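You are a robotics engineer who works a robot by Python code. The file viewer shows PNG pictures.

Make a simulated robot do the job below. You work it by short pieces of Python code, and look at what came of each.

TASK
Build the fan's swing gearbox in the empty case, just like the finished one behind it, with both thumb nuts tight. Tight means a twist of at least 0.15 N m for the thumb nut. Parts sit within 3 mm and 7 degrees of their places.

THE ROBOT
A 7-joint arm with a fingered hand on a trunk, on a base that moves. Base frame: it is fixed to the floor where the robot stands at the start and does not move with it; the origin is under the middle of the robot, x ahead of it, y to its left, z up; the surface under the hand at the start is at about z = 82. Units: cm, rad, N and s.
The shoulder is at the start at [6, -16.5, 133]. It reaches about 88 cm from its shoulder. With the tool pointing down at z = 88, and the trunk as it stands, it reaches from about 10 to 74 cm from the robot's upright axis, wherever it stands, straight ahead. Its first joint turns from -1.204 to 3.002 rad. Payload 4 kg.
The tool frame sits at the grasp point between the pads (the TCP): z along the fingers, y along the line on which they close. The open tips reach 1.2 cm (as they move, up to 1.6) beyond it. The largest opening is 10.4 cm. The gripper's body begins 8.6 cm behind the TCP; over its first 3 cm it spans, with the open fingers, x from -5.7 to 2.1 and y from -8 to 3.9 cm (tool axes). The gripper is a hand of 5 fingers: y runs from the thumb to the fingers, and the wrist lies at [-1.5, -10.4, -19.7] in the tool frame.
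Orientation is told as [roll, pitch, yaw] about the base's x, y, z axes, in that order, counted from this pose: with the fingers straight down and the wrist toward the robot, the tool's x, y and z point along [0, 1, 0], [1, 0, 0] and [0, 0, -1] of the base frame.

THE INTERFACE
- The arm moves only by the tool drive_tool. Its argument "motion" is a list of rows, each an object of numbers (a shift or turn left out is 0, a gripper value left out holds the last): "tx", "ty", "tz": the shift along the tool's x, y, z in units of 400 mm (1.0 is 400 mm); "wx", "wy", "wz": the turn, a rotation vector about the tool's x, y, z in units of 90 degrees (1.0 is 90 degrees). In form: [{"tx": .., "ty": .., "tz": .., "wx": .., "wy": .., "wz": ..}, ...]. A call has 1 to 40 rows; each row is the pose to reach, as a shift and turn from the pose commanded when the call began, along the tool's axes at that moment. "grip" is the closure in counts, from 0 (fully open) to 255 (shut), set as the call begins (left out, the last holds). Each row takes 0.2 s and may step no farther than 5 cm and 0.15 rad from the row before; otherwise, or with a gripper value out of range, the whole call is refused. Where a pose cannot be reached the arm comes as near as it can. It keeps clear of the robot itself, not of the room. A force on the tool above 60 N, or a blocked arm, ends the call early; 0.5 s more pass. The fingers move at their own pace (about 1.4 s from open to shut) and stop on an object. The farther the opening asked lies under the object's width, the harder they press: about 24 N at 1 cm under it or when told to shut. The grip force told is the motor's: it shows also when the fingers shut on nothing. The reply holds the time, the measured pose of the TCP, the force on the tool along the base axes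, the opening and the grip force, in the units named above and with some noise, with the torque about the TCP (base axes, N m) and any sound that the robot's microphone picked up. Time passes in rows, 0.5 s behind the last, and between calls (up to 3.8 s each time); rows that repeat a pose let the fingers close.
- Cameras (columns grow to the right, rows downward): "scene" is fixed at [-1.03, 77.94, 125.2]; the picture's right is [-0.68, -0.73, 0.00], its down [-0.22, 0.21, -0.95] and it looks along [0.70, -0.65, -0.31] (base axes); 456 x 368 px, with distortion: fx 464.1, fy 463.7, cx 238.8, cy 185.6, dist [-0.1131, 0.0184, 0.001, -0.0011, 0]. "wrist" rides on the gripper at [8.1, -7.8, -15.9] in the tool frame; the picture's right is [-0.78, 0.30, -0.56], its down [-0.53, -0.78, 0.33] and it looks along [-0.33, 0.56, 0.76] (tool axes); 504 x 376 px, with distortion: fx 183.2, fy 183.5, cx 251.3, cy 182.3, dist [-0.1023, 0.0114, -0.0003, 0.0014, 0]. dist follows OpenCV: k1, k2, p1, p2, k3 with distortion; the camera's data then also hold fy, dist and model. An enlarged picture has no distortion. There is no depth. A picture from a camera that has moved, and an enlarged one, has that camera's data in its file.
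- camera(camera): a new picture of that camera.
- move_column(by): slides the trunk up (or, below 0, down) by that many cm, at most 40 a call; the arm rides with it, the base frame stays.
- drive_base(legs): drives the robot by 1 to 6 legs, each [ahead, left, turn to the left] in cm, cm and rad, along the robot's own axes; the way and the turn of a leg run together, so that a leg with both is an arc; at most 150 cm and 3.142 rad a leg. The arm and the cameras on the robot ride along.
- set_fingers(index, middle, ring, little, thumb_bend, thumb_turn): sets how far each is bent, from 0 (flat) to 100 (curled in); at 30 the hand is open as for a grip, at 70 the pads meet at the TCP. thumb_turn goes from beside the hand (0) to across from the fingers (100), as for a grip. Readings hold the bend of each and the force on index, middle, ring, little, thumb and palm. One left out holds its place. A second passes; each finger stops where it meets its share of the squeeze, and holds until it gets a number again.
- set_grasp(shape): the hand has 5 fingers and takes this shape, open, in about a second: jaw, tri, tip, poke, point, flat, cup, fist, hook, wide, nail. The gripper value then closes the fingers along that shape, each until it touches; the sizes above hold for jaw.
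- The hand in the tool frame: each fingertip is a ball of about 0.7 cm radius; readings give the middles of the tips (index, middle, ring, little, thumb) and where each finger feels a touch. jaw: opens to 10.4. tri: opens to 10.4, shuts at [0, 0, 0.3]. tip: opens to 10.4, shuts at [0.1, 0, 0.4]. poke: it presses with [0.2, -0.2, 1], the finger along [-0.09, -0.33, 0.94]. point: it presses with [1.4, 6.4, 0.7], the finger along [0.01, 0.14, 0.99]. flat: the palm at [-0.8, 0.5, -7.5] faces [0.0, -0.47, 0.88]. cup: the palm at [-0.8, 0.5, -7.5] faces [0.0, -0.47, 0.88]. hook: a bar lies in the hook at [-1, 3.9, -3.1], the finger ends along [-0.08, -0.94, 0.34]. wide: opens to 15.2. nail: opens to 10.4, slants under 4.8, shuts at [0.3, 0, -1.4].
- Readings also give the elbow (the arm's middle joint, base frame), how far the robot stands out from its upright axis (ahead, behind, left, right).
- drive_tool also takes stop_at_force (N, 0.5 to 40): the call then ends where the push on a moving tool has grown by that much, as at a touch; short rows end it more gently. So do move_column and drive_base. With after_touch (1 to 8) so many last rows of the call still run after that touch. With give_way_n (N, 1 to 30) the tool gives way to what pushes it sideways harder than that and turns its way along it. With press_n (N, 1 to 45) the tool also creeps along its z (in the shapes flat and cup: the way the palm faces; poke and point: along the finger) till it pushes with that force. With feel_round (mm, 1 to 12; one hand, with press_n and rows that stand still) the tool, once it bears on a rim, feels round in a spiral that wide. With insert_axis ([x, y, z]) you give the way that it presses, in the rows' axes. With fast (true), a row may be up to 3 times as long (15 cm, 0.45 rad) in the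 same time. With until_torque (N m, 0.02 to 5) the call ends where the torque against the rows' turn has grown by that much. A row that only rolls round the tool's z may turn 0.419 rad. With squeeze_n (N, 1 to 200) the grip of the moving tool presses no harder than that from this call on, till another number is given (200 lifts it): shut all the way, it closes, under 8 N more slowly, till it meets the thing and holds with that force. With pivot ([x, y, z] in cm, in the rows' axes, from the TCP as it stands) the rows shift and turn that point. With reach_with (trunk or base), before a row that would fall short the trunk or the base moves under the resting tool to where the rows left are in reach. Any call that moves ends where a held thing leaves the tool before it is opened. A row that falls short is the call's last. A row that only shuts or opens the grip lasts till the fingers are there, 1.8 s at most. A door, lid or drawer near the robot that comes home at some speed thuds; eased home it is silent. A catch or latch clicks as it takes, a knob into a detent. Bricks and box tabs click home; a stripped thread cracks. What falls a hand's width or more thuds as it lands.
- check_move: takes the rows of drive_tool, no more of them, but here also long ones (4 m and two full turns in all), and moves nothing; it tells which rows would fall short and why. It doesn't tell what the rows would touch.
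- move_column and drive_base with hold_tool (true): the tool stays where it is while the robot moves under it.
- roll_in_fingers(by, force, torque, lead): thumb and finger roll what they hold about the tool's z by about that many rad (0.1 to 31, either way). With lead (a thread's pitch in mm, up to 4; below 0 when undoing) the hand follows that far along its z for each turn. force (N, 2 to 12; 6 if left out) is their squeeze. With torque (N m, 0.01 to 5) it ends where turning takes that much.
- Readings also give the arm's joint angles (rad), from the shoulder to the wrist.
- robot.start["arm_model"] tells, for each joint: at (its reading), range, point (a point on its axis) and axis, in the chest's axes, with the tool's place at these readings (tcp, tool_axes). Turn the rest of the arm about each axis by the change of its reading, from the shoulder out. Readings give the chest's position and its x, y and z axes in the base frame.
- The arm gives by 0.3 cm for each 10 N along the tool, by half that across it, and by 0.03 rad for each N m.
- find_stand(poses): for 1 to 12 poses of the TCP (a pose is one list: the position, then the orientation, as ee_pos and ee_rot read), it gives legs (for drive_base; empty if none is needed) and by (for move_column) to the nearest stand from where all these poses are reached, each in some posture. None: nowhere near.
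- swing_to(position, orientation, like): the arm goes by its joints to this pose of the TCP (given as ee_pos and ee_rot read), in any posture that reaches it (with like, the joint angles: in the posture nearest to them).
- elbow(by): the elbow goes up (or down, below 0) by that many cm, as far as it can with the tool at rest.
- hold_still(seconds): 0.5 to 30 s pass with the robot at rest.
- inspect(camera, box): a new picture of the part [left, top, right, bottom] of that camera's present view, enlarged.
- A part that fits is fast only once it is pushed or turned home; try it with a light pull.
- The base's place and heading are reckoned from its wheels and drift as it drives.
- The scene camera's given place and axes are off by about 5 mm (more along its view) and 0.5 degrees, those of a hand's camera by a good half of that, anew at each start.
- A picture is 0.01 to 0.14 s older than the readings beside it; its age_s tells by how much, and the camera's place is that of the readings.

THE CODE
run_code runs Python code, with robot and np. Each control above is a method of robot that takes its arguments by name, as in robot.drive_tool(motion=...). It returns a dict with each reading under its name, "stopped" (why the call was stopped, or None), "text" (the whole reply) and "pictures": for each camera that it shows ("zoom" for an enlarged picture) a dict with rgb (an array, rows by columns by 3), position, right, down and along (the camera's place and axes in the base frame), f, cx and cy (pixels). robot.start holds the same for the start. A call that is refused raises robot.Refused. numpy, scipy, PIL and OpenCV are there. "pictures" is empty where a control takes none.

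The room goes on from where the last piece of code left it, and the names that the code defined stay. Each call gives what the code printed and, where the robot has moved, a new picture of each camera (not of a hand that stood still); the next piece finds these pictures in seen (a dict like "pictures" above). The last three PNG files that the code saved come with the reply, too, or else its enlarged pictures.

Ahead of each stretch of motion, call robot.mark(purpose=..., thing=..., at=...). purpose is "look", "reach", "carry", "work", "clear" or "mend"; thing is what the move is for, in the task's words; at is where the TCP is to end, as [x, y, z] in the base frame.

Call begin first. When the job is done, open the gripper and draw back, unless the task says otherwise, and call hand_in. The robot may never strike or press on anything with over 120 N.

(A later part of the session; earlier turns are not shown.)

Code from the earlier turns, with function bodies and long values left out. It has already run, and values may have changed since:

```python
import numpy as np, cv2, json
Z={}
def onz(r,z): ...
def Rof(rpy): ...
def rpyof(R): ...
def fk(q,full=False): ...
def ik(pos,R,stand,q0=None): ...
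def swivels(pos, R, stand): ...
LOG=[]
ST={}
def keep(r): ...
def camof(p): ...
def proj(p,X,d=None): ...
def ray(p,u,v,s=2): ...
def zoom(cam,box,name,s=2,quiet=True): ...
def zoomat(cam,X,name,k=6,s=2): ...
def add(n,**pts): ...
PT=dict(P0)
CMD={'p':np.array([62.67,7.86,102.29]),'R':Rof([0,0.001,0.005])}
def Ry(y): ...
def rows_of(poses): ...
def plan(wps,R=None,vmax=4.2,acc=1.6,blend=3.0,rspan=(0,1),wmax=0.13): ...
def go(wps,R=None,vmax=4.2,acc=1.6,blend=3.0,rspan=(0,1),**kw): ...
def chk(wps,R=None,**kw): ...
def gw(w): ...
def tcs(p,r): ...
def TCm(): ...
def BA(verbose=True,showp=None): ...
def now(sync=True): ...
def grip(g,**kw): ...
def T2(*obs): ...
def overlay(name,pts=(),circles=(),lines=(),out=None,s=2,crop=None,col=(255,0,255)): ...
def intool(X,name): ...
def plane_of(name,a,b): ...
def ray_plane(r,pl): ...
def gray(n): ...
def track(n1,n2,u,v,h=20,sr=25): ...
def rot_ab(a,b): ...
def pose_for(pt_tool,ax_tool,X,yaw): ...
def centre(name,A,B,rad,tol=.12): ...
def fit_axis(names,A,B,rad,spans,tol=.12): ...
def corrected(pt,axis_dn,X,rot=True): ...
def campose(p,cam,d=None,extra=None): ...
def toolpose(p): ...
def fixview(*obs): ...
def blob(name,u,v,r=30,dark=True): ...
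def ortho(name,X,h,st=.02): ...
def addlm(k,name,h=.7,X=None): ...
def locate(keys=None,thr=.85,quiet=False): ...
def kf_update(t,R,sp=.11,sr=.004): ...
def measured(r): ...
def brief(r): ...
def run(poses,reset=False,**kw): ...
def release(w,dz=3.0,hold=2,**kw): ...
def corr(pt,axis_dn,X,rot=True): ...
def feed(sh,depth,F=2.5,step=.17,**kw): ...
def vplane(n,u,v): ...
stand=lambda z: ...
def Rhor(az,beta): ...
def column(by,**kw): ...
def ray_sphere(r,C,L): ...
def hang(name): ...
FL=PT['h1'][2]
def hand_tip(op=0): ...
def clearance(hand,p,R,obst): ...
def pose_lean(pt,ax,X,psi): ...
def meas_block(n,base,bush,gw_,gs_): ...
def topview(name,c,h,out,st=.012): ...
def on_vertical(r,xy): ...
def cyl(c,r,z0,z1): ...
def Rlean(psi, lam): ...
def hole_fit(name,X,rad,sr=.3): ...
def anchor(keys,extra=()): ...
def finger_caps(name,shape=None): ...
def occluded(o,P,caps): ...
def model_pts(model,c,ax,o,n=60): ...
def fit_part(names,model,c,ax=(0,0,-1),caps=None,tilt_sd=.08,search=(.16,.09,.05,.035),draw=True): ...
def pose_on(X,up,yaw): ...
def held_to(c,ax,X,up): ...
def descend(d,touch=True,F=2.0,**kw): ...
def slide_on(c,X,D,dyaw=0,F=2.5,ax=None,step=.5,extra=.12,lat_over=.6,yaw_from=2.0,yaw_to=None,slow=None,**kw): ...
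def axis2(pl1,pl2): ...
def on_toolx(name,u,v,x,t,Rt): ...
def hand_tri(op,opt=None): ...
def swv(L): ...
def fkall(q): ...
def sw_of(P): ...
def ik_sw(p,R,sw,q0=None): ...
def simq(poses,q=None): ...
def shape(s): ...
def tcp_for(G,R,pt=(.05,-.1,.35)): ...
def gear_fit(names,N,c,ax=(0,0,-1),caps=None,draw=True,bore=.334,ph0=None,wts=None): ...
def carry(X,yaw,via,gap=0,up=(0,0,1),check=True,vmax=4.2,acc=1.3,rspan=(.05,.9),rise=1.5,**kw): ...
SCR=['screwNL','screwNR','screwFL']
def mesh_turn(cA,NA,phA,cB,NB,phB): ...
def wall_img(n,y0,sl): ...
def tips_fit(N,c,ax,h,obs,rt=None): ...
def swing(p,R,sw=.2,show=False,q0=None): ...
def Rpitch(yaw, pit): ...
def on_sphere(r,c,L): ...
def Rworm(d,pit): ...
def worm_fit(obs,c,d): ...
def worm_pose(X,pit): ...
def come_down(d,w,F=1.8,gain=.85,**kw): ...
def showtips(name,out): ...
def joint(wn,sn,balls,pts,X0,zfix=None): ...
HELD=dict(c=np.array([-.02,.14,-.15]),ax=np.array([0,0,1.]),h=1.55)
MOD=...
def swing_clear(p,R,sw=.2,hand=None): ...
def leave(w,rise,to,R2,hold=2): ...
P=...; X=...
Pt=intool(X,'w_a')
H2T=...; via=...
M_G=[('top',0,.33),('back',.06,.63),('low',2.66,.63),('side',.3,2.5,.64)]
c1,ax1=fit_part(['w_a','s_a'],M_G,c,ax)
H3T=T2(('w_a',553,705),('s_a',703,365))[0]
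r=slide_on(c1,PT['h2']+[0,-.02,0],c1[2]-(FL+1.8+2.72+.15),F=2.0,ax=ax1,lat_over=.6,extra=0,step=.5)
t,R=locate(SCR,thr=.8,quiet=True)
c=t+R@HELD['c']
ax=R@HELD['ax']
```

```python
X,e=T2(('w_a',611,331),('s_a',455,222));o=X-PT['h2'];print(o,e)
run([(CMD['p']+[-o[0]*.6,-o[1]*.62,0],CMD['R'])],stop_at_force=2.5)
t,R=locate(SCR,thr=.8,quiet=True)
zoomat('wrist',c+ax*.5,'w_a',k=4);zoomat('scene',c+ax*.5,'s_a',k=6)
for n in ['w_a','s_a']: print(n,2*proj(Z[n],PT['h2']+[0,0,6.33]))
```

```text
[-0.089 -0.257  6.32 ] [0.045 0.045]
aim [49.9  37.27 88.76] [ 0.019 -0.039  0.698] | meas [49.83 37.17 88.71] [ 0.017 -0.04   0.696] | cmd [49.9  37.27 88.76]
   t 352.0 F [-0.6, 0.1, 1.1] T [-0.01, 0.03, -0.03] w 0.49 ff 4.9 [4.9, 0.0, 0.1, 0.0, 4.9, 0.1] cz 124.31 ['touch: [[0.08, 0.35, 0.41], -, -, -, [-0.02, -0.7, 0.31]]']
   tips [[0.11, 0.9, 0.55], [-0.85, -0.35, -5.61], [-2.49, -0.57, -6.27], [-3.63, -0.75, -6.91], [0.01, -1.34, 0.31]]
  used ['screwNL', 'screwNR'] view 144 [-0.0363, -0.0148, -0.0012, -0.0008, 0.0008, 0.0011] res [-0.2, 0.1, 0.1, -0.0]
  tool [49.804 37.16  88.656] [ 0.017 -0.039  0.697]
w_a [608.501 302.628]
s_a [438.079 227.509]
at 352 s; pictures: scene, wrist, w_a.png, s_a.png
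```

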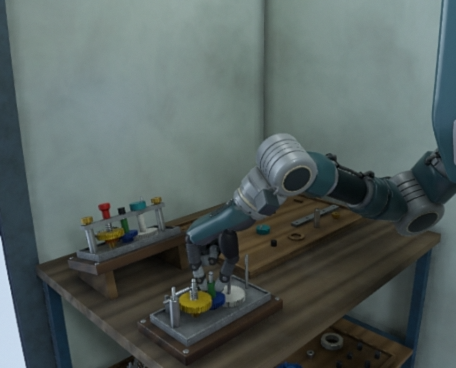

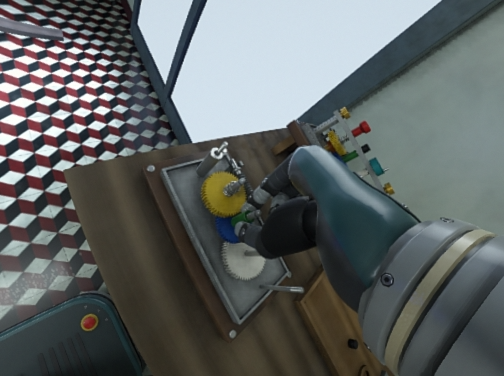

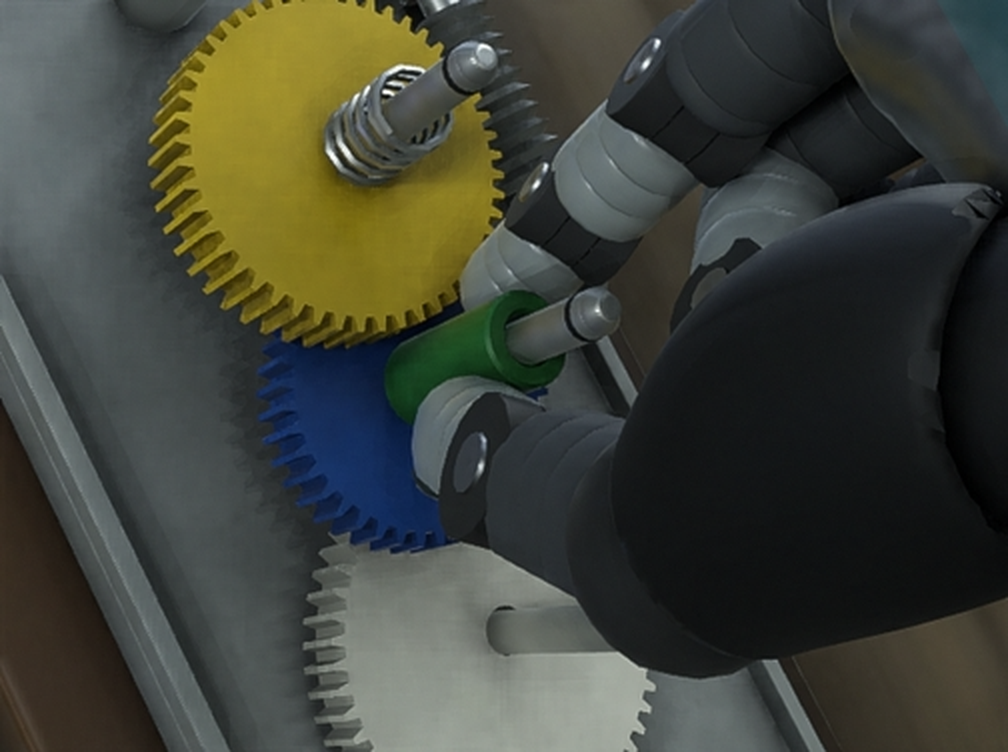

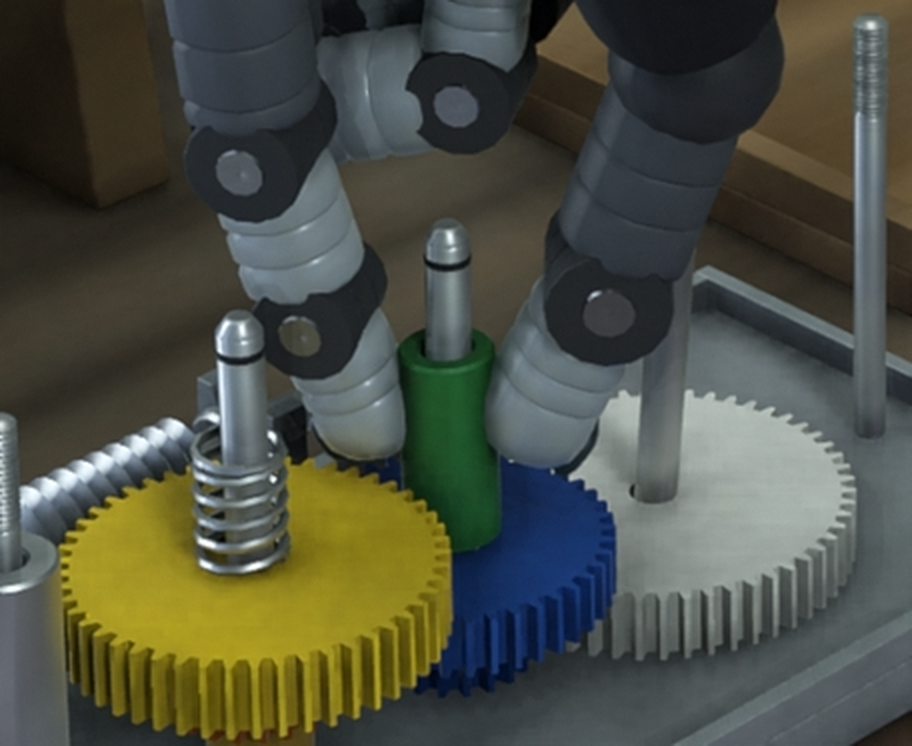

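```python
X,e=T2(('w_a',603,308),('s_a',446,224));o=X-PT['h2'];print(o,e)
robot.mark(purpose='clear',thing='green sleeve',at=[52,28,96])
leave(2.0,6.5,np.array([52,28,96]),Ry(.55))
Rg=Ry(0);pg=tcp_for(PT['wsl']-[0,0,.8],Rg)
MOD.pop('wsl',None)
b=swing_clear(pg+[0,0,3.2],Rg);print(b)
if b[0]>1.5:
    robot.mark(purpose='reach',thing='white sleeve',at=[float(v) for v in pg])
    swing(pg+[0,0,3.2],Rg,.2)
    zoomat('scene',PT['h2']+[0,0,3],'s_b',k=4)
    for k in ['h1','h2','h3']: print(k,2*proj(Z['s_b'],PT[k]+[0,0,6.33]))
    zoomat('wrist',PT['wsl']+[0,0,.5],'w_a',k=5);zoomat('scene',PT['wsl']+[0,0,.5],'s_a',k=8)
    for n in ['w_a','s_a']: print(n,2*proj(Z[n],PT['wsl']))
```

```text
[-0.173 -0.014  6.43 ] [0.019 0.019]
aim [52. 28. 96.] [0.   0.   0.55] | meas [52.06 27.95 96.02] [ 0.001 -0.001  0.553] | cmd [52.01 27.98 96.01]
   t 355.3 F [0.5, -0.9, -0.8] T [0.02, 0.01, 0.04] w 2.02 ff 0.1 [0.0, 0.0, 0.0, 0.0, 0.1, 0.0] cz 124.12 []
   tips [[-0.01, 1.64, 0.46], [-0.85, -0.45, -4.69], [-2.56, -0.72, -5.41], [-3.61, -0.76, -6.19], [0.0, -1.81, 0.24]]
(4.21, 'thumb', 'stR', np.float64(0.0))
swing meas [81.94 -7.6  89.25] [ 0.003 -0.    -0.002] elbow [40.6, -8.0, 100.74] None
   t 358.3 F [-0.3, -0.8, 1.0] T [0.02, 0.0, 0.0] w 2.02 ff 0.2 [0.0, 0.1, 0.0, 0.0, 0.0, 0.0] cz 124.34 []
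   tips [[-0.01, 1.64, 0.46], [-0.85, -0.45, -4.69], [-2.56, -0.72, -5.41], [-3.61, -0.76, -6.19], [0.0, -1.81, 0.24]]
h1 [323.848 272.824]
h2 [453.462 213.414]
h3 [589.625 150.801]
w_a [485.54  374.699]
s_a [458.637 402.992]
at 358 s; pictures: scene, wrist, s_b.png, w_a.png, s_a.png
```

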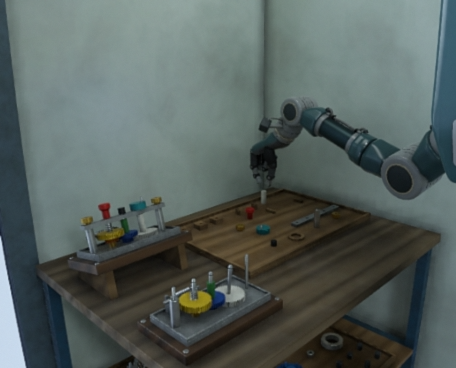

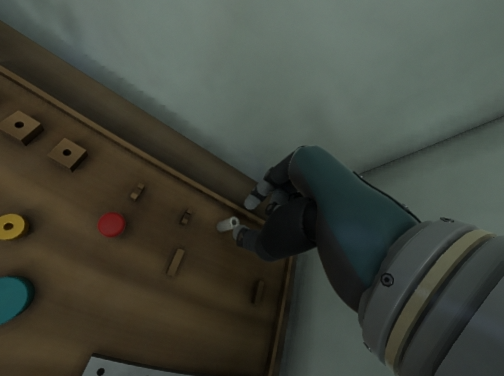

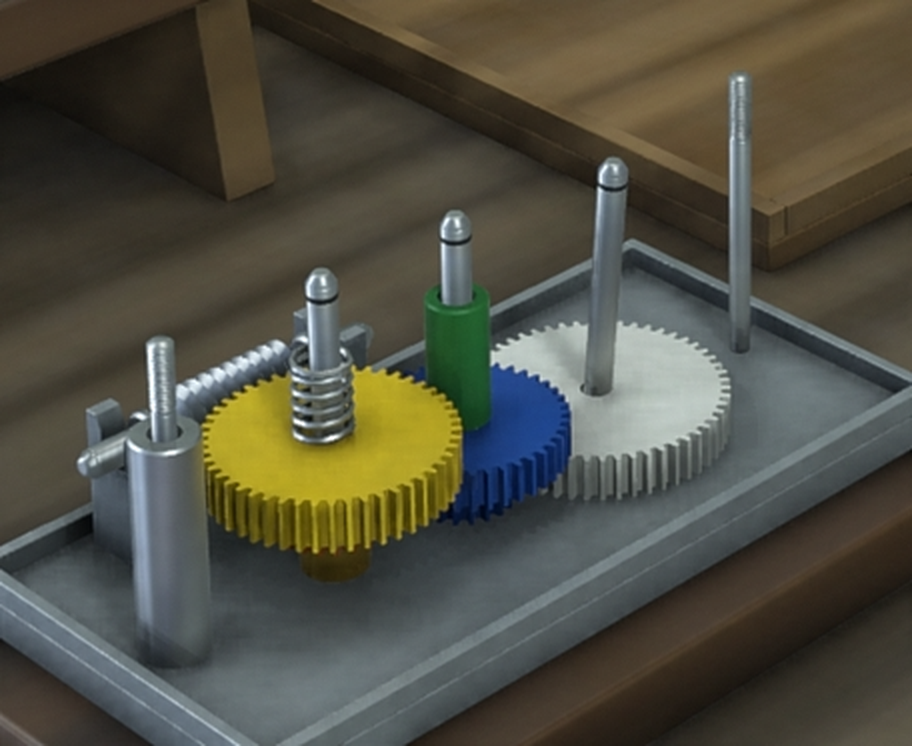

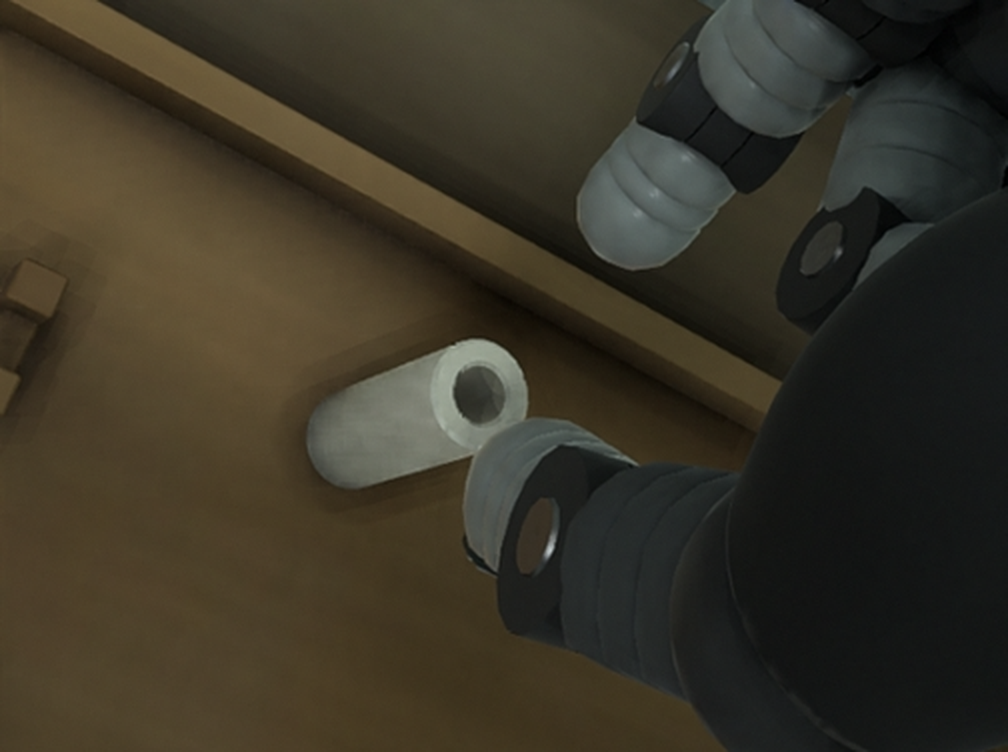

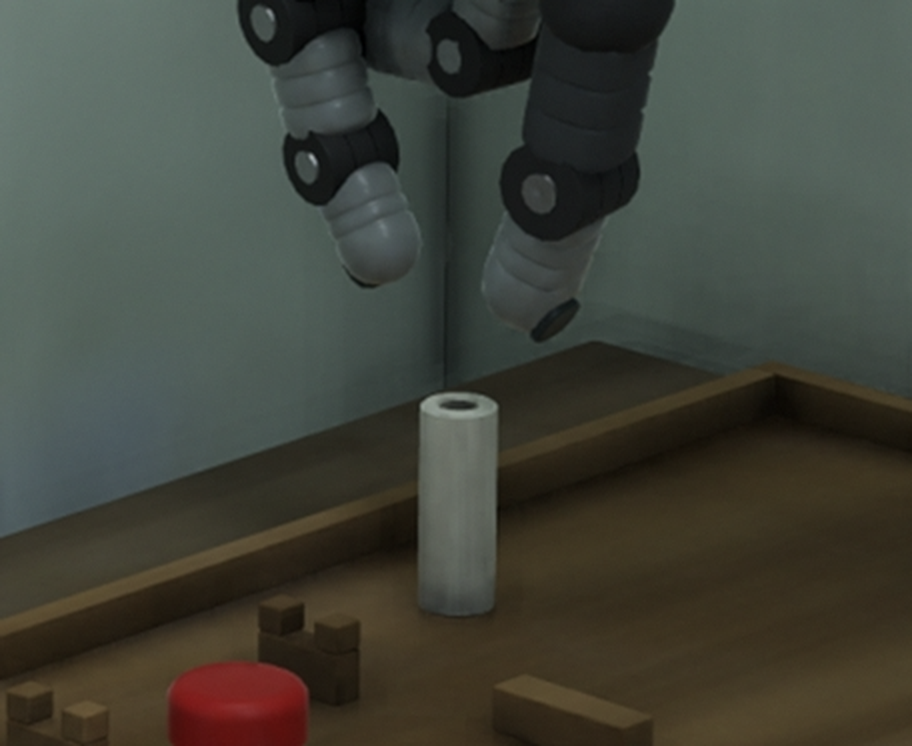

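```python
t,R,X,P,Bt=joint('w_a','s_a',[(0,(634,212),(382,246)),(4,(536,490),(528,286))],[(86.47,(479,394),(459,404))],PT['wsl'])
print(intool(X,'w_a'));PT['wsl']=X.copy()
d=tcp_for(X-[0,0,.78],R,(.05,-.14,.35))-t;print(d)
come_down(d,2.45,gain=1.0)
zoomat('wrist',PT['wsl']+[0,0,-.8],'w_a',k=5);zoomat('scene',PT['wsl']+[0,0,-.3],'s_a',k=8)
for n in ['w_a','s_a']: print(n,2*proj(Z[n],PT['wsl']))
```

```text
tool [82.03 -7.48 89.27] part [81.84 -7.49 86.48] balls [[0.01, 1.63, 0.44], [0.1, -1.79, 0.27]] part in tool [-0.01 -0.19  0.35] contact z 88.91 rms 0.54
[-0.02  -0.181  2.782]
[-0.046 -0.063 -3.212]
aim [82.   -7.69 86.  ] [0. 0. 0.] | meas [82.03 -7.67 86.  ] [ 0.004  0.001 -0.002] | cmd [82.01 -7.68 86.  ]
   t 360.4 F [0.1, -0.9, -0.3] T [0.0, -0.01, 0.0] w 2.34 ff 0.2 [0.0, 0.0, 0.1, 0.0, 0.2, 0.0] cz 124.33 []
   tips [[0.07, 1.86, 0.39], [-0.85, -0.45, -4.69], [-2.56, -0.72, -5.41], [-3.61, -0.76, -6.19], [0.05, -2.04, 0.33]]
w_a [550.013 356.32 ]
s_a [459.663 356.211]
at 360 s; pictures: scene, wrist, w_a.png, s_a.png
```

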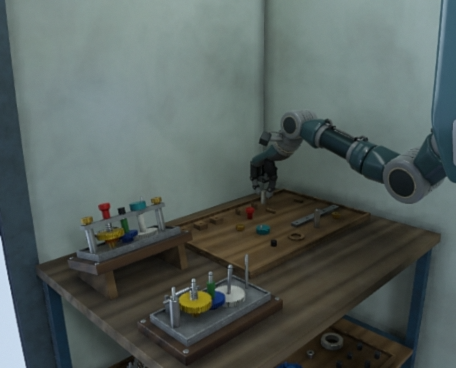

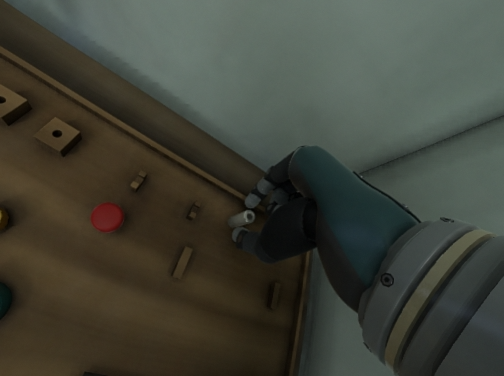

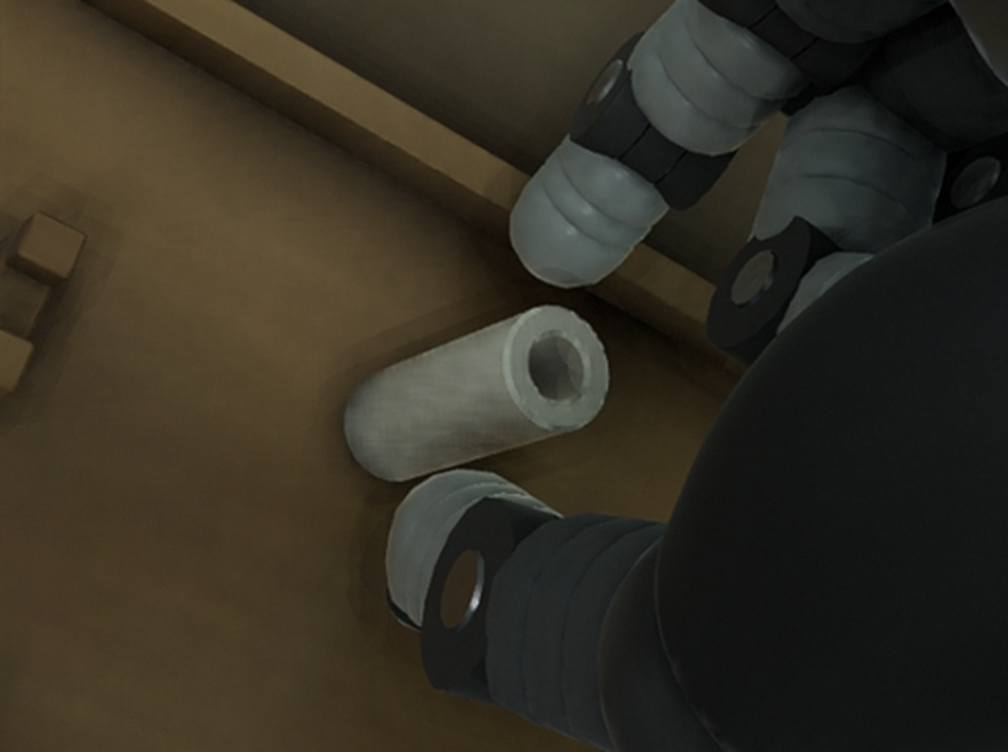

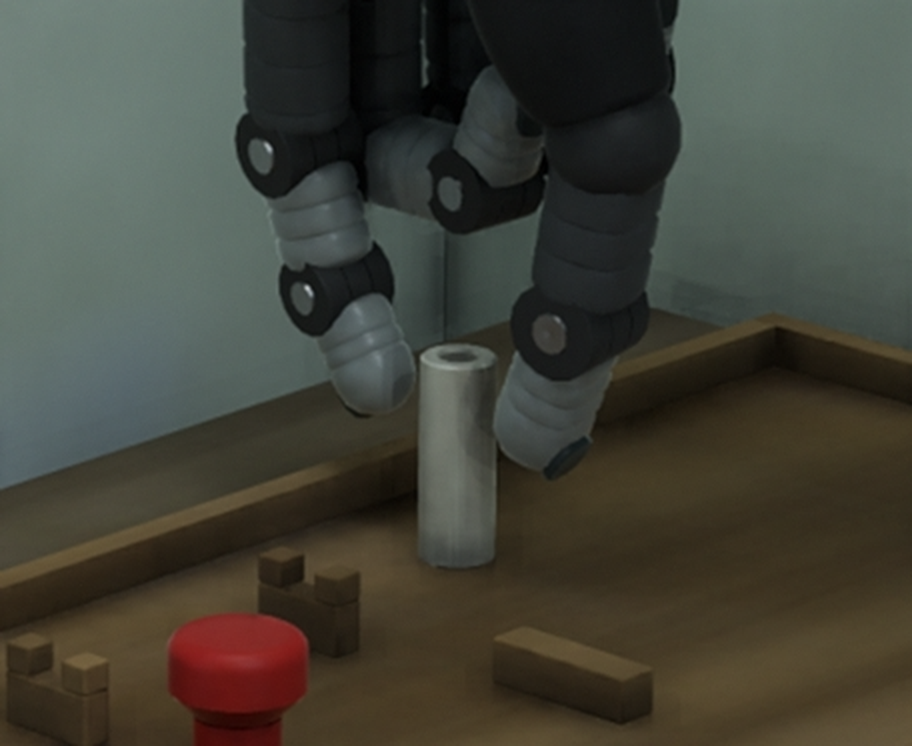

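```python
t,R,X,P,Bt=joint('w_a','s_a',[(0,(566,230),(377,376)),(4,(458,542),(541,422))],[(86.47,(557,367),(458,356))],PT['wsl'])
Pt=intool(X,'w_a');print(Pt)
if abs(P[0]-.05)<.07 and abs(P[1]+.1)<.2:
    grip(255,squeeze_n=4.5)
    zoomat('wrist',PT['wsl']+[0,0,-.8],'w_a',k=5);zoomat('scene',PT['wsl']+[0,0,-.3],'s_a',k=8)
    HELD.update(c=np.array([Pt[0],-.17,Pt[2]+.05]),ax=np.array([0,-.02,1.]),h=3.64)
    p0=CMD['p'].copy();via=[p0+[0,0,6.5],np.array([62,14,97.0])]
    B3=PT['h3']+[0,0,-.35];U3=(H3T-B3)/np.linalg.norm(H3T-B3);print(U3)
    carry(H3T+U3*.6,.7,via,gap=0,up=U3,check=True,rspan=(.12,.9))
```

```text
tool [82.03 -7.58 86.06] part [81.9  -7.55 86.46] balls [[0.05, 1.76, 0.4], [0.08, -1.99, 0.32]] part in tool [ 0.03 -0.13  0.36] contact z 85.7 rms 0.58
[ 0.034 -0.132 -0.408]
aim [82.01 -7.68 86.  ] [ 0.001  0.    -0.001] | meas [82.04 -7.67 86.02] [ 0.004 -0.001 -0.002] | cmd [82.01 -7.68 86.  ]
   t 361.7 F [-0.5, 0.5, -0.3] T [0.01, -0.01, -0.01] w 0.76 ff 4.8 [4.3, 0.0, 0.0, 0.0, 4.4, 0.0] cz 124.33 ['mean force: [-0.18, 0.03, -0.2]', 'touch: [[0.03, 0.78, 0.41], -, -, -, [0.07, -0.48, 0.34]]']
   tips [[0.09, 1.16, 0.46], [-0.84, -0.3, -5.06], [-2.52, -0.74, -5.97], [-3.59, -0.83, -6.5], [-0.06, -1.07, 0.34]]
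[-0.101 -0.007  0.995]
rows 18 elbow y min -8.0 z min 92.1 q end [ 0.24 -0.13 -0.88  2.11 -0.1  -1.64  0.17]
every row is in reach
fingertips at the last pose, as now bent (base frame): [[49.7, 34.2, 94.5], [48.6, 32.4, 99.7], [49.2, 30.9, 100.7], [49.8, 30.0, 101.4], [48.0, 32.7, 94.3]]
at 362 s; pictures: scene, wrist, w_a.png, s_a.png
```

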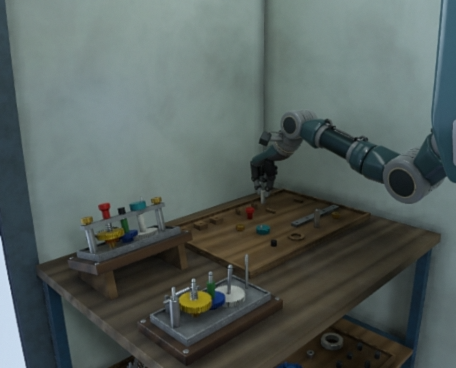

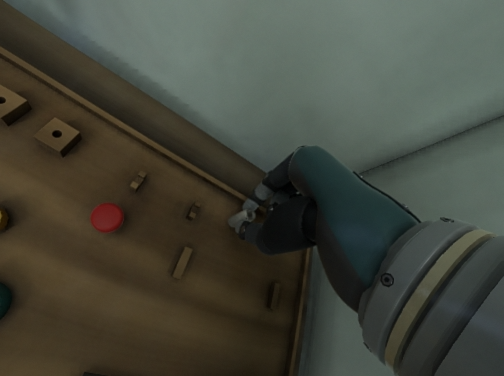

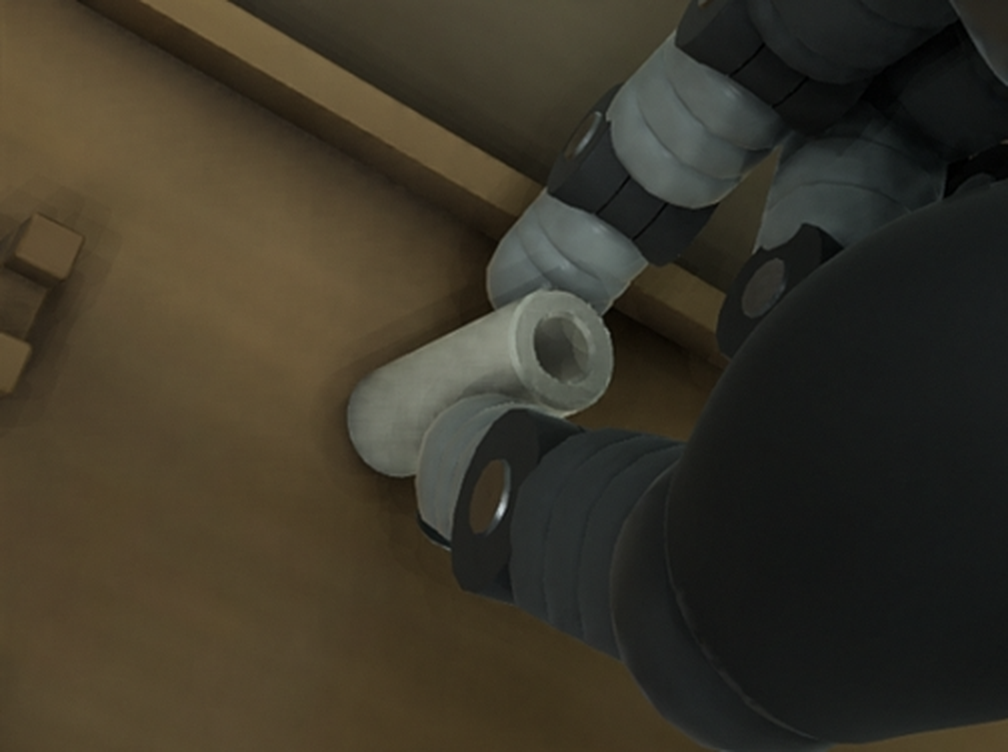

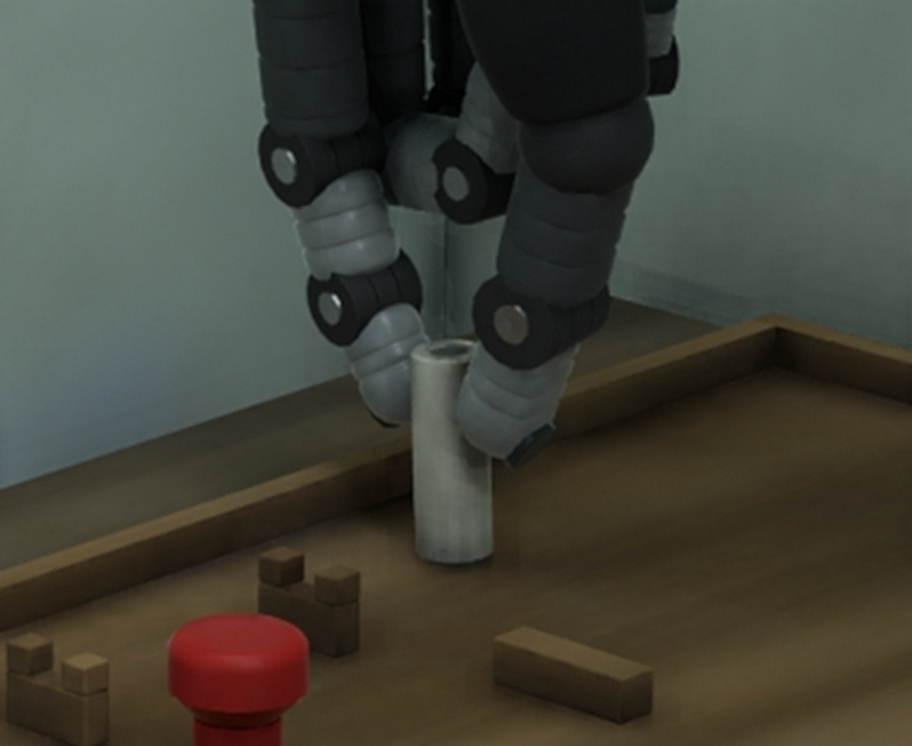

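```python
HELD.update(c=np.array([.04,.05,-.40]),ax=np.array([0,-.04,1.]),h=3.64)
robot.mark(purpose='carry',thing='white sleeve',at=[49.8,33.35,88.8])
carry(H3T+U3*.6,.7,via,gap=0,up=U3,check=False,rspan=(.12,.9))
t,R=locate(SCR,thr=.8,quiet=True)
c=t+R@HELD['c'];ax=R@HELD['ax']
zoomat('wrist',c+ax*3,'w_a',k=5);zoomat('scene',c+ax*3,'s_a',k=6)
M_W=[('top',0,.35),('back',.06,.63),('low',3.58,.63),('side',.3,3.4,.64)]
c1,ax1=fit_part(['w_a','s_a'],M_W,c,ax)
bt=c1+ax1*3.64;print('bottom',bt-H3T,(bt-H3T)-U3*((bt-H3T)@U3),ax1+U3,2*proj(Z['s_a'],H3T))
```

```text
rows 18 elbow y min -8.0 z min 91.8 q end [ 0.22 -0.12 -0.89  2.13 -0.11 -1.62  0.16]
aim [48.74 33.25 94.75] [-0.06  -0.121  0.706] | meas [48.68 33.28 94.71] [-0.062 -0.12   0.705] | cmd [48.71 33.26 94.72]
   t 366.4 F [0.7, 0.1, 0.2] T [-0.02, 0.01, 0.0] w 0.8 ff 3.9 [4.2, 0.0, 0.1, 0.0, 4.2, 0.1] cz 124.28 ['touch: [[0.02, 0.69, 0.45], -, -, -, [0.05, -0.48, 0.3]]']
   tips [[0.15, 1.14, 0.34], [-0.93, -0.26, -5.6], [-2.5, -0.55, -6.34], [-3.59, -0.53, -6.81], [-0.06, -1.07, 0.34]]
  used ['screwNL', 'screwNR', 'screwFL'] view 149 [-0.0282, -0.0487, -0.0127, -0.002, 0.0005, 0.0017] res [-0.1, 0.4, 0.2, 0.0, -0.1, -0.3]
  tool [48.687 33.239 94.693] [-0.063 -0.12   0.706]
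  fit [48.64  33.35  95.181] axis [ 0.108 -0.006 -0.994] tilt deg 6.2 n [130, 131] inl 0.9
bottom [-0.092  0.002  0.629] [-0.028  0.007 -0.003] [ 0.007 -0.013  0.001] [450.619 450.276]
at 366 s; pictures: scene, wrist, w_a.png, s_a.png
```

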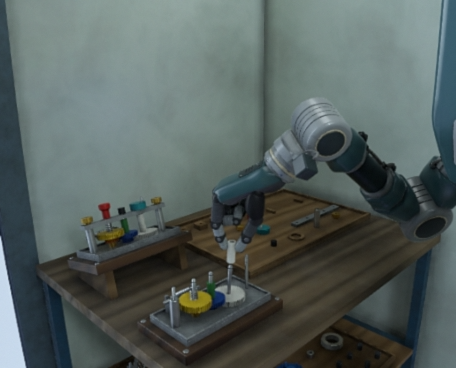

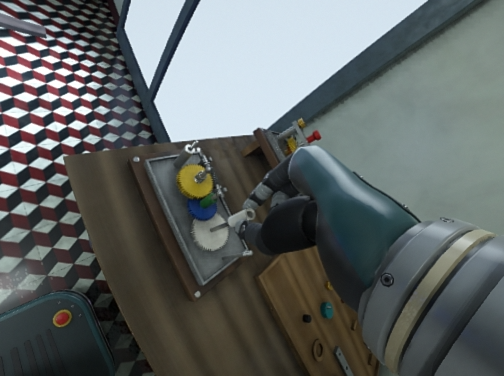

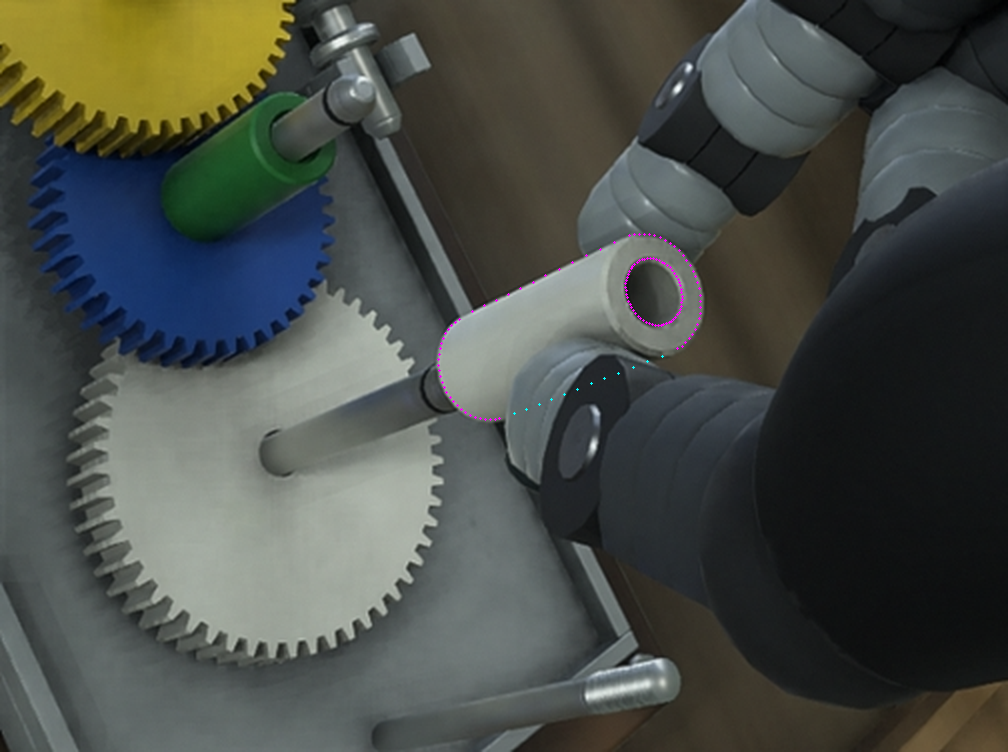

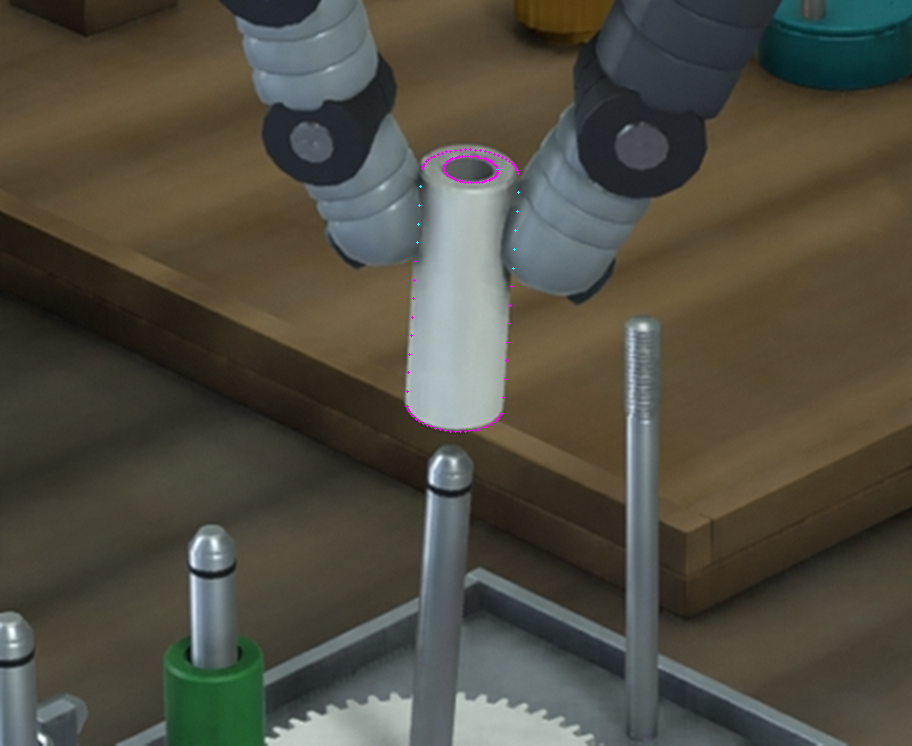

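```python
print('h2',T2(('w_a',354,95),('s_a',210,530))[0]-PT['h2'],'elbow now',ST['elbow'])
p0,Rc=CMD['p'].copy(),CMD['R'].copy()
s0=(c1-B3)@U3;s1=.35+.9+3.64+.1     # distance of the sleeve's top from the shaft's foot, now and at the end
UP=np.array([.008,0,1.]);UP/=np.linalg.norm(UP)
ps=[]
for dz in [.15,.4,.65,.9,1.2,1.6,2.1,2.6,3.1,3.6,4.0,4.35,4.65,4.9,5.15,5.4,5.6,5.8,s0-s1]:
    g=np.clip((dz-3.3)/(5.6-3.3),0,1);g=g*g*(3-2*g);u=U3*(1-g)+UP*g;u/=np.linalg.norm(u);f=min(1,dz/.5)
    top=B3+u*(s0-dz)+(1-f)*(c1-(B3+U3*s0));Q=rot_ab(ax1,ax1*(1-f)-u*f)
    ps.append((top+Q@(p0-c1),Q@Rc))
print(s0-s1,ps[-1][0],rpyof(ps[-1][1]))
qs=simq(ps[::2]+ps[-1:]);print(np.array([fkall(q)[0][3] for q in qs]).round(1)[[0,-1]])
print([ (l['elbow']) for l in LOG if 'elbow' in l and l['elbow'][2]<92][-6:])
```

```text
h2 [-0.111 -0.005  6.315] elbow now [34.96, -1.31, 95.28]
6.016744499454264 [49.862 33.283 88.753] [ 0.019 -0.036  0.7  ]
[[34.9 -1.8 95.3]
 [33.6 -3.1 94.6]]
[[24.21, -8.69, 91.96], [24.21, -8.69, 91.96], [22.89, -8.89, 91.63], [22.73, -8.91, 91.62], [22.8, -8.51, 91.65], [24.23, -8.54, 91.93]]
at 366 s; pictures: none, as the robot has not moved
```

```python
r=run(ps,stop_at_force=2.2);print(r['stopped'])
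t,R=locate(SCR,thr=.8,quiet=True)
c=t+R@HELD['c'];ax=R@HELD['ax'];print(c-PT['h3'])
zoomat('wrist',c+ax*.5,'w_a',k=4);zoomat('scene',c+ax*.8,'s_a',k=6)
for n in ['w_a','s_a']: print(n,2*proj(Z[n],PT['h3']+[0,0,6.33]))
```

```text
aim [49.86 33.28 88.75] [ 0.019 -0.036  0.7  ] | meas [49.83 33.3  88.7 ] [ 0.016 -0.04   0.698] | cmd [49.86 33.29 88.72]
   t 370.6 F [-0.2, 0.6, -0.4] T [-0.01, 0.01, 0.01] w 0.8 ff 4.6 [4.3, 0.1, 0.0, 0.1, 4.4, 0.0] cz 124.28 ['touch: [[0.16, 0.65, 0.38], -, -, -, [0.06, -0.55, 0.31]]']
   tips [[0.15, 1.14, 0.34], [-0.93, -0.26, -5.6], [-2.5, -0.55, -6.34], [-3.59, -0.53, -6.81], [-0.06, -1.07, 0.34]]
None
  used ['screwNL', 'screwNR', 'screwFL'] view 150 [-0.0412, -0.0303, 0.03, -0.001, 0.0009, 0.0007] res [-0.6, -0.2, 0.3, -0.1, 0.4, 0.4]
  tool [49.83  33.251 88.731] [ 0.017 -0.037  0.699]
[ 0.033 -0.069  4.547]
w_a [606.967 316.507]
s_a [451.368 206.273]
at 371 s; pictures: scene, wrist, w_a.png, s_a.png
```

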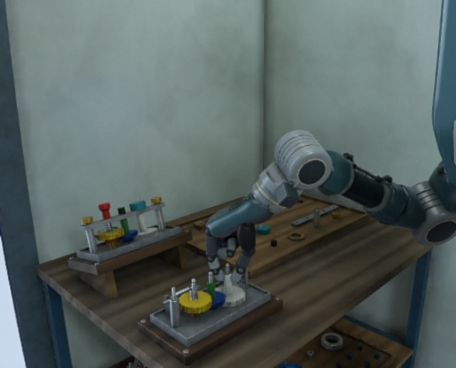

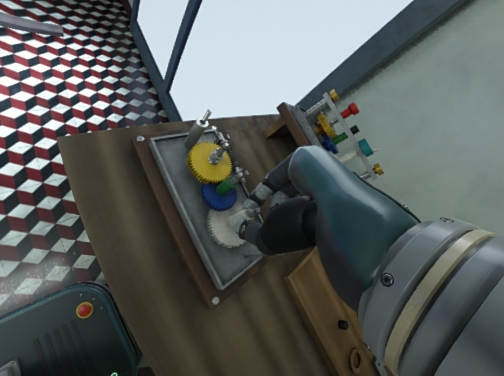

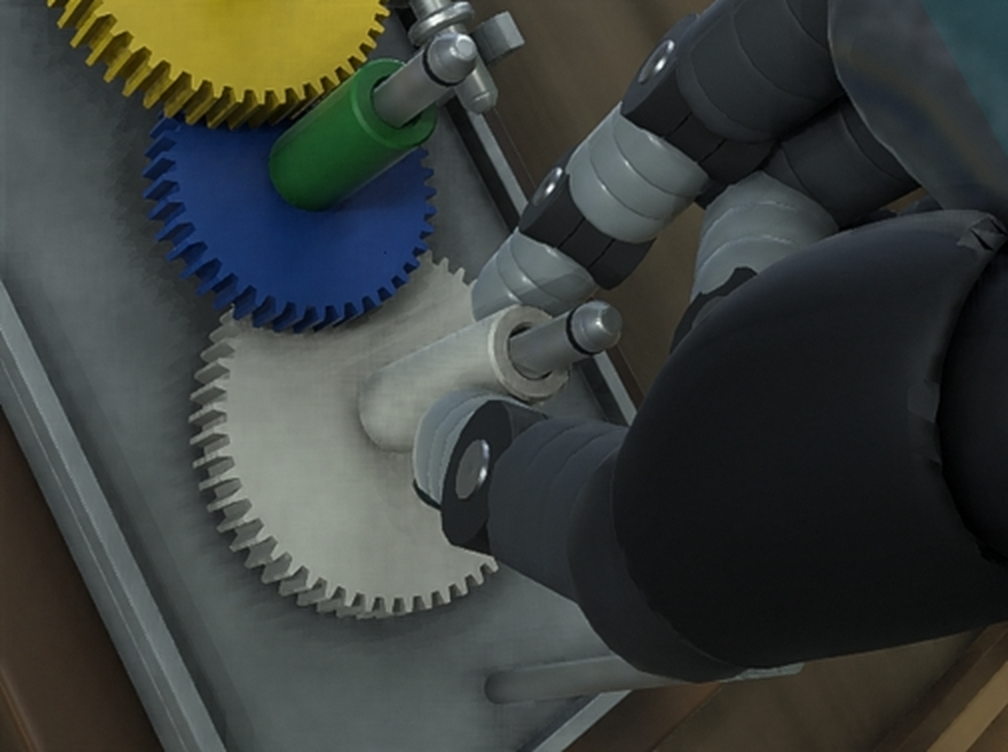

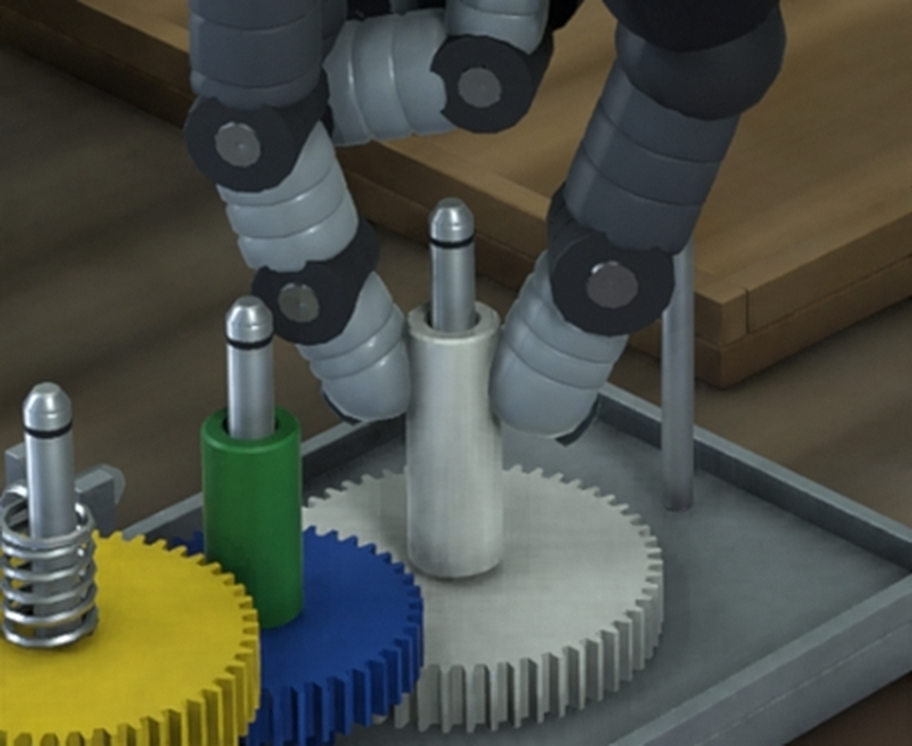

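```python
X,e=T2(('w_a',605,322),('s_a',451,204));o=X-PT['h3'];print(o,e)
robot.mark(purpose='clear',thing='white sleeve',at=[51.5,28,95.5])
leave(2.05,6.3,np.array([51.5,28,95.5]),Ry(.6))
Rg=Ry(.1);pg=tcp_for(PT['spB']-[0,0,.8],Rg)
b=swing_clear(pg+[0,0,3.2],Rg);print(b);swing(pg+[0,0,3.2],Rg,.2,show=True)
if b[0]>1.5:
    robot.mark(purpose='reach',thing='spacer',at=[float(v) for v in pg])
    swing(pg+[0,0,3.2],Rg,.2)
    zoomat('scene',PT['h2']+[0,0,3],'s_b',k=4)
    for k in ['h1','h2','h3']: print(k,2*proj(Z['s_b'],PT[k]+[0,0,6.33]))
    zoomat('wrist',PT['spB']+[0,0,.5],'w_a',k=5);zoomat('scene',PT['spB']+[0,0,.5],'s_a',k=8)
    for n in ['w_a','s_a']: print(n,2*proj(Z[n],PT['spB']))
```

```text
[-0.006 -0.033  6.323] [0.044 0.044]
aim [51.5 28.  95.5] [0.  0.  0.6] | meas [51.54 28.02 95.47] [ 0.004 -0.004  0.605] | cmd [51.51 28.   95.5 ]
   t 373.7 F [0.2, -0.1, 0.9] T [0.02, 0.01, -0.01] w 1.86 ff 0.1 [0.0, 0.1, 0.0, 0.1, 0.0, 0.0] cz 124.27 []
   tips [[0.07, 1.76, 0.45], [-0.8, -0.39, -4.65], [-2.51, -0.73, -5.42], [-3.65, -0.79, -6.13], [-0.02, -1.77, 0.29]]
(3.82, 'thumb', 'stR', np.float64(0.0))
[ 0.71   0.234 -1.075  2.138  0.396 -1.662  0.721] [ 0.18  0.2   0.09  2.04  0.28 -1.58 -0.06]
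   [51.3 28.2 95.6] [ 0.   -0.01  0.61] el [39.7 -6.7 99.5] wr [ 43.5  20.9 115.3] cam [ 40.2  30.3 111.5]
   [54.1 26.5 96.7] [ 0.03 -0.04  0.56] el [38.2 -6.8 98.2] wr [ 45.7  18.8 116. ] cam [ 42.9  28.5 112.6]
   [56.7 24.  97.3] [ 0.05 -0.06  0.51] el [36.5 -6.8 97. ] wr [ 47.8  16.2 116.3] cam [ 45.5  26.1 113.1]
   [59.1 20.7 97.4] [ 0.06 -0.07  0.45] el [34.8 -6.9 95.9] wr [ 49.7  13.  116.1] cam [ 48.   23.1 113.1]
   [61.1 16.6 96.8] [ 0.07 -0.08  0.38] el [33.  -7.1 94.9] wr [ 51.1   9.5 115.5] cam [ 50.1  19.7 112.6]
   [62.5 11.9 95.8] [ 0.07 -0.07  0.32] el [31.1 -7.2 93.9] wr [ 52.1   5.6 114.5] cam [ 51.8  15.8 111.6]
   [63.1  6.7 94.2] [ 0.05 -0.06  0.24] el [29.2 -7.4 93.1] wr [ 52.6   1.4 113.2] cam [ 52.9  11.6 110.1]
   [62.9  1.1 92.3] [ 0.03 -0.03  0.17] el [27.1 -7.5 92.4] wr [ 52.4  -2.9 111.6] cam [ 53.4   7.1 108.2]
   [61.7 -4.8 90.2] [-0.   0.   0.1] el [24.9 -7.7 91.9] wr [ 51.5  -7.4 109.9] cam [ 53.1   2.4 106.1]
swing meas [61.58 -4.77 90.17] [ 0.004 -0.003  0.103] elbow [24.68, -8.45, 91.73] None
   t 376.5 F [0.2, 0.0, 0.0] T [-0.01, -0.03, -0.03] w 1.86 ff 0.2 [0.1, 0.0, 0.0, 0.0, 0.0, 0.0] cz 124.27 []
   tips [[0.07, 1.76, 0.45], [-0.8, -0.39, -4.65], [-2.51, -0.73, -5.42], [-3.65, -0.79, -6.13], [-0.02, -1.77, 0.29]]
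h1 [323.848 272.824]
h2 [453.462 213.414]
h3 [589.625 150.801]
w_a [492.561 371.802]
s_a [450.595 406.569]
at 377 s; pictures: scene, wrist, s_b.png, w_a.png, s_a.png
```

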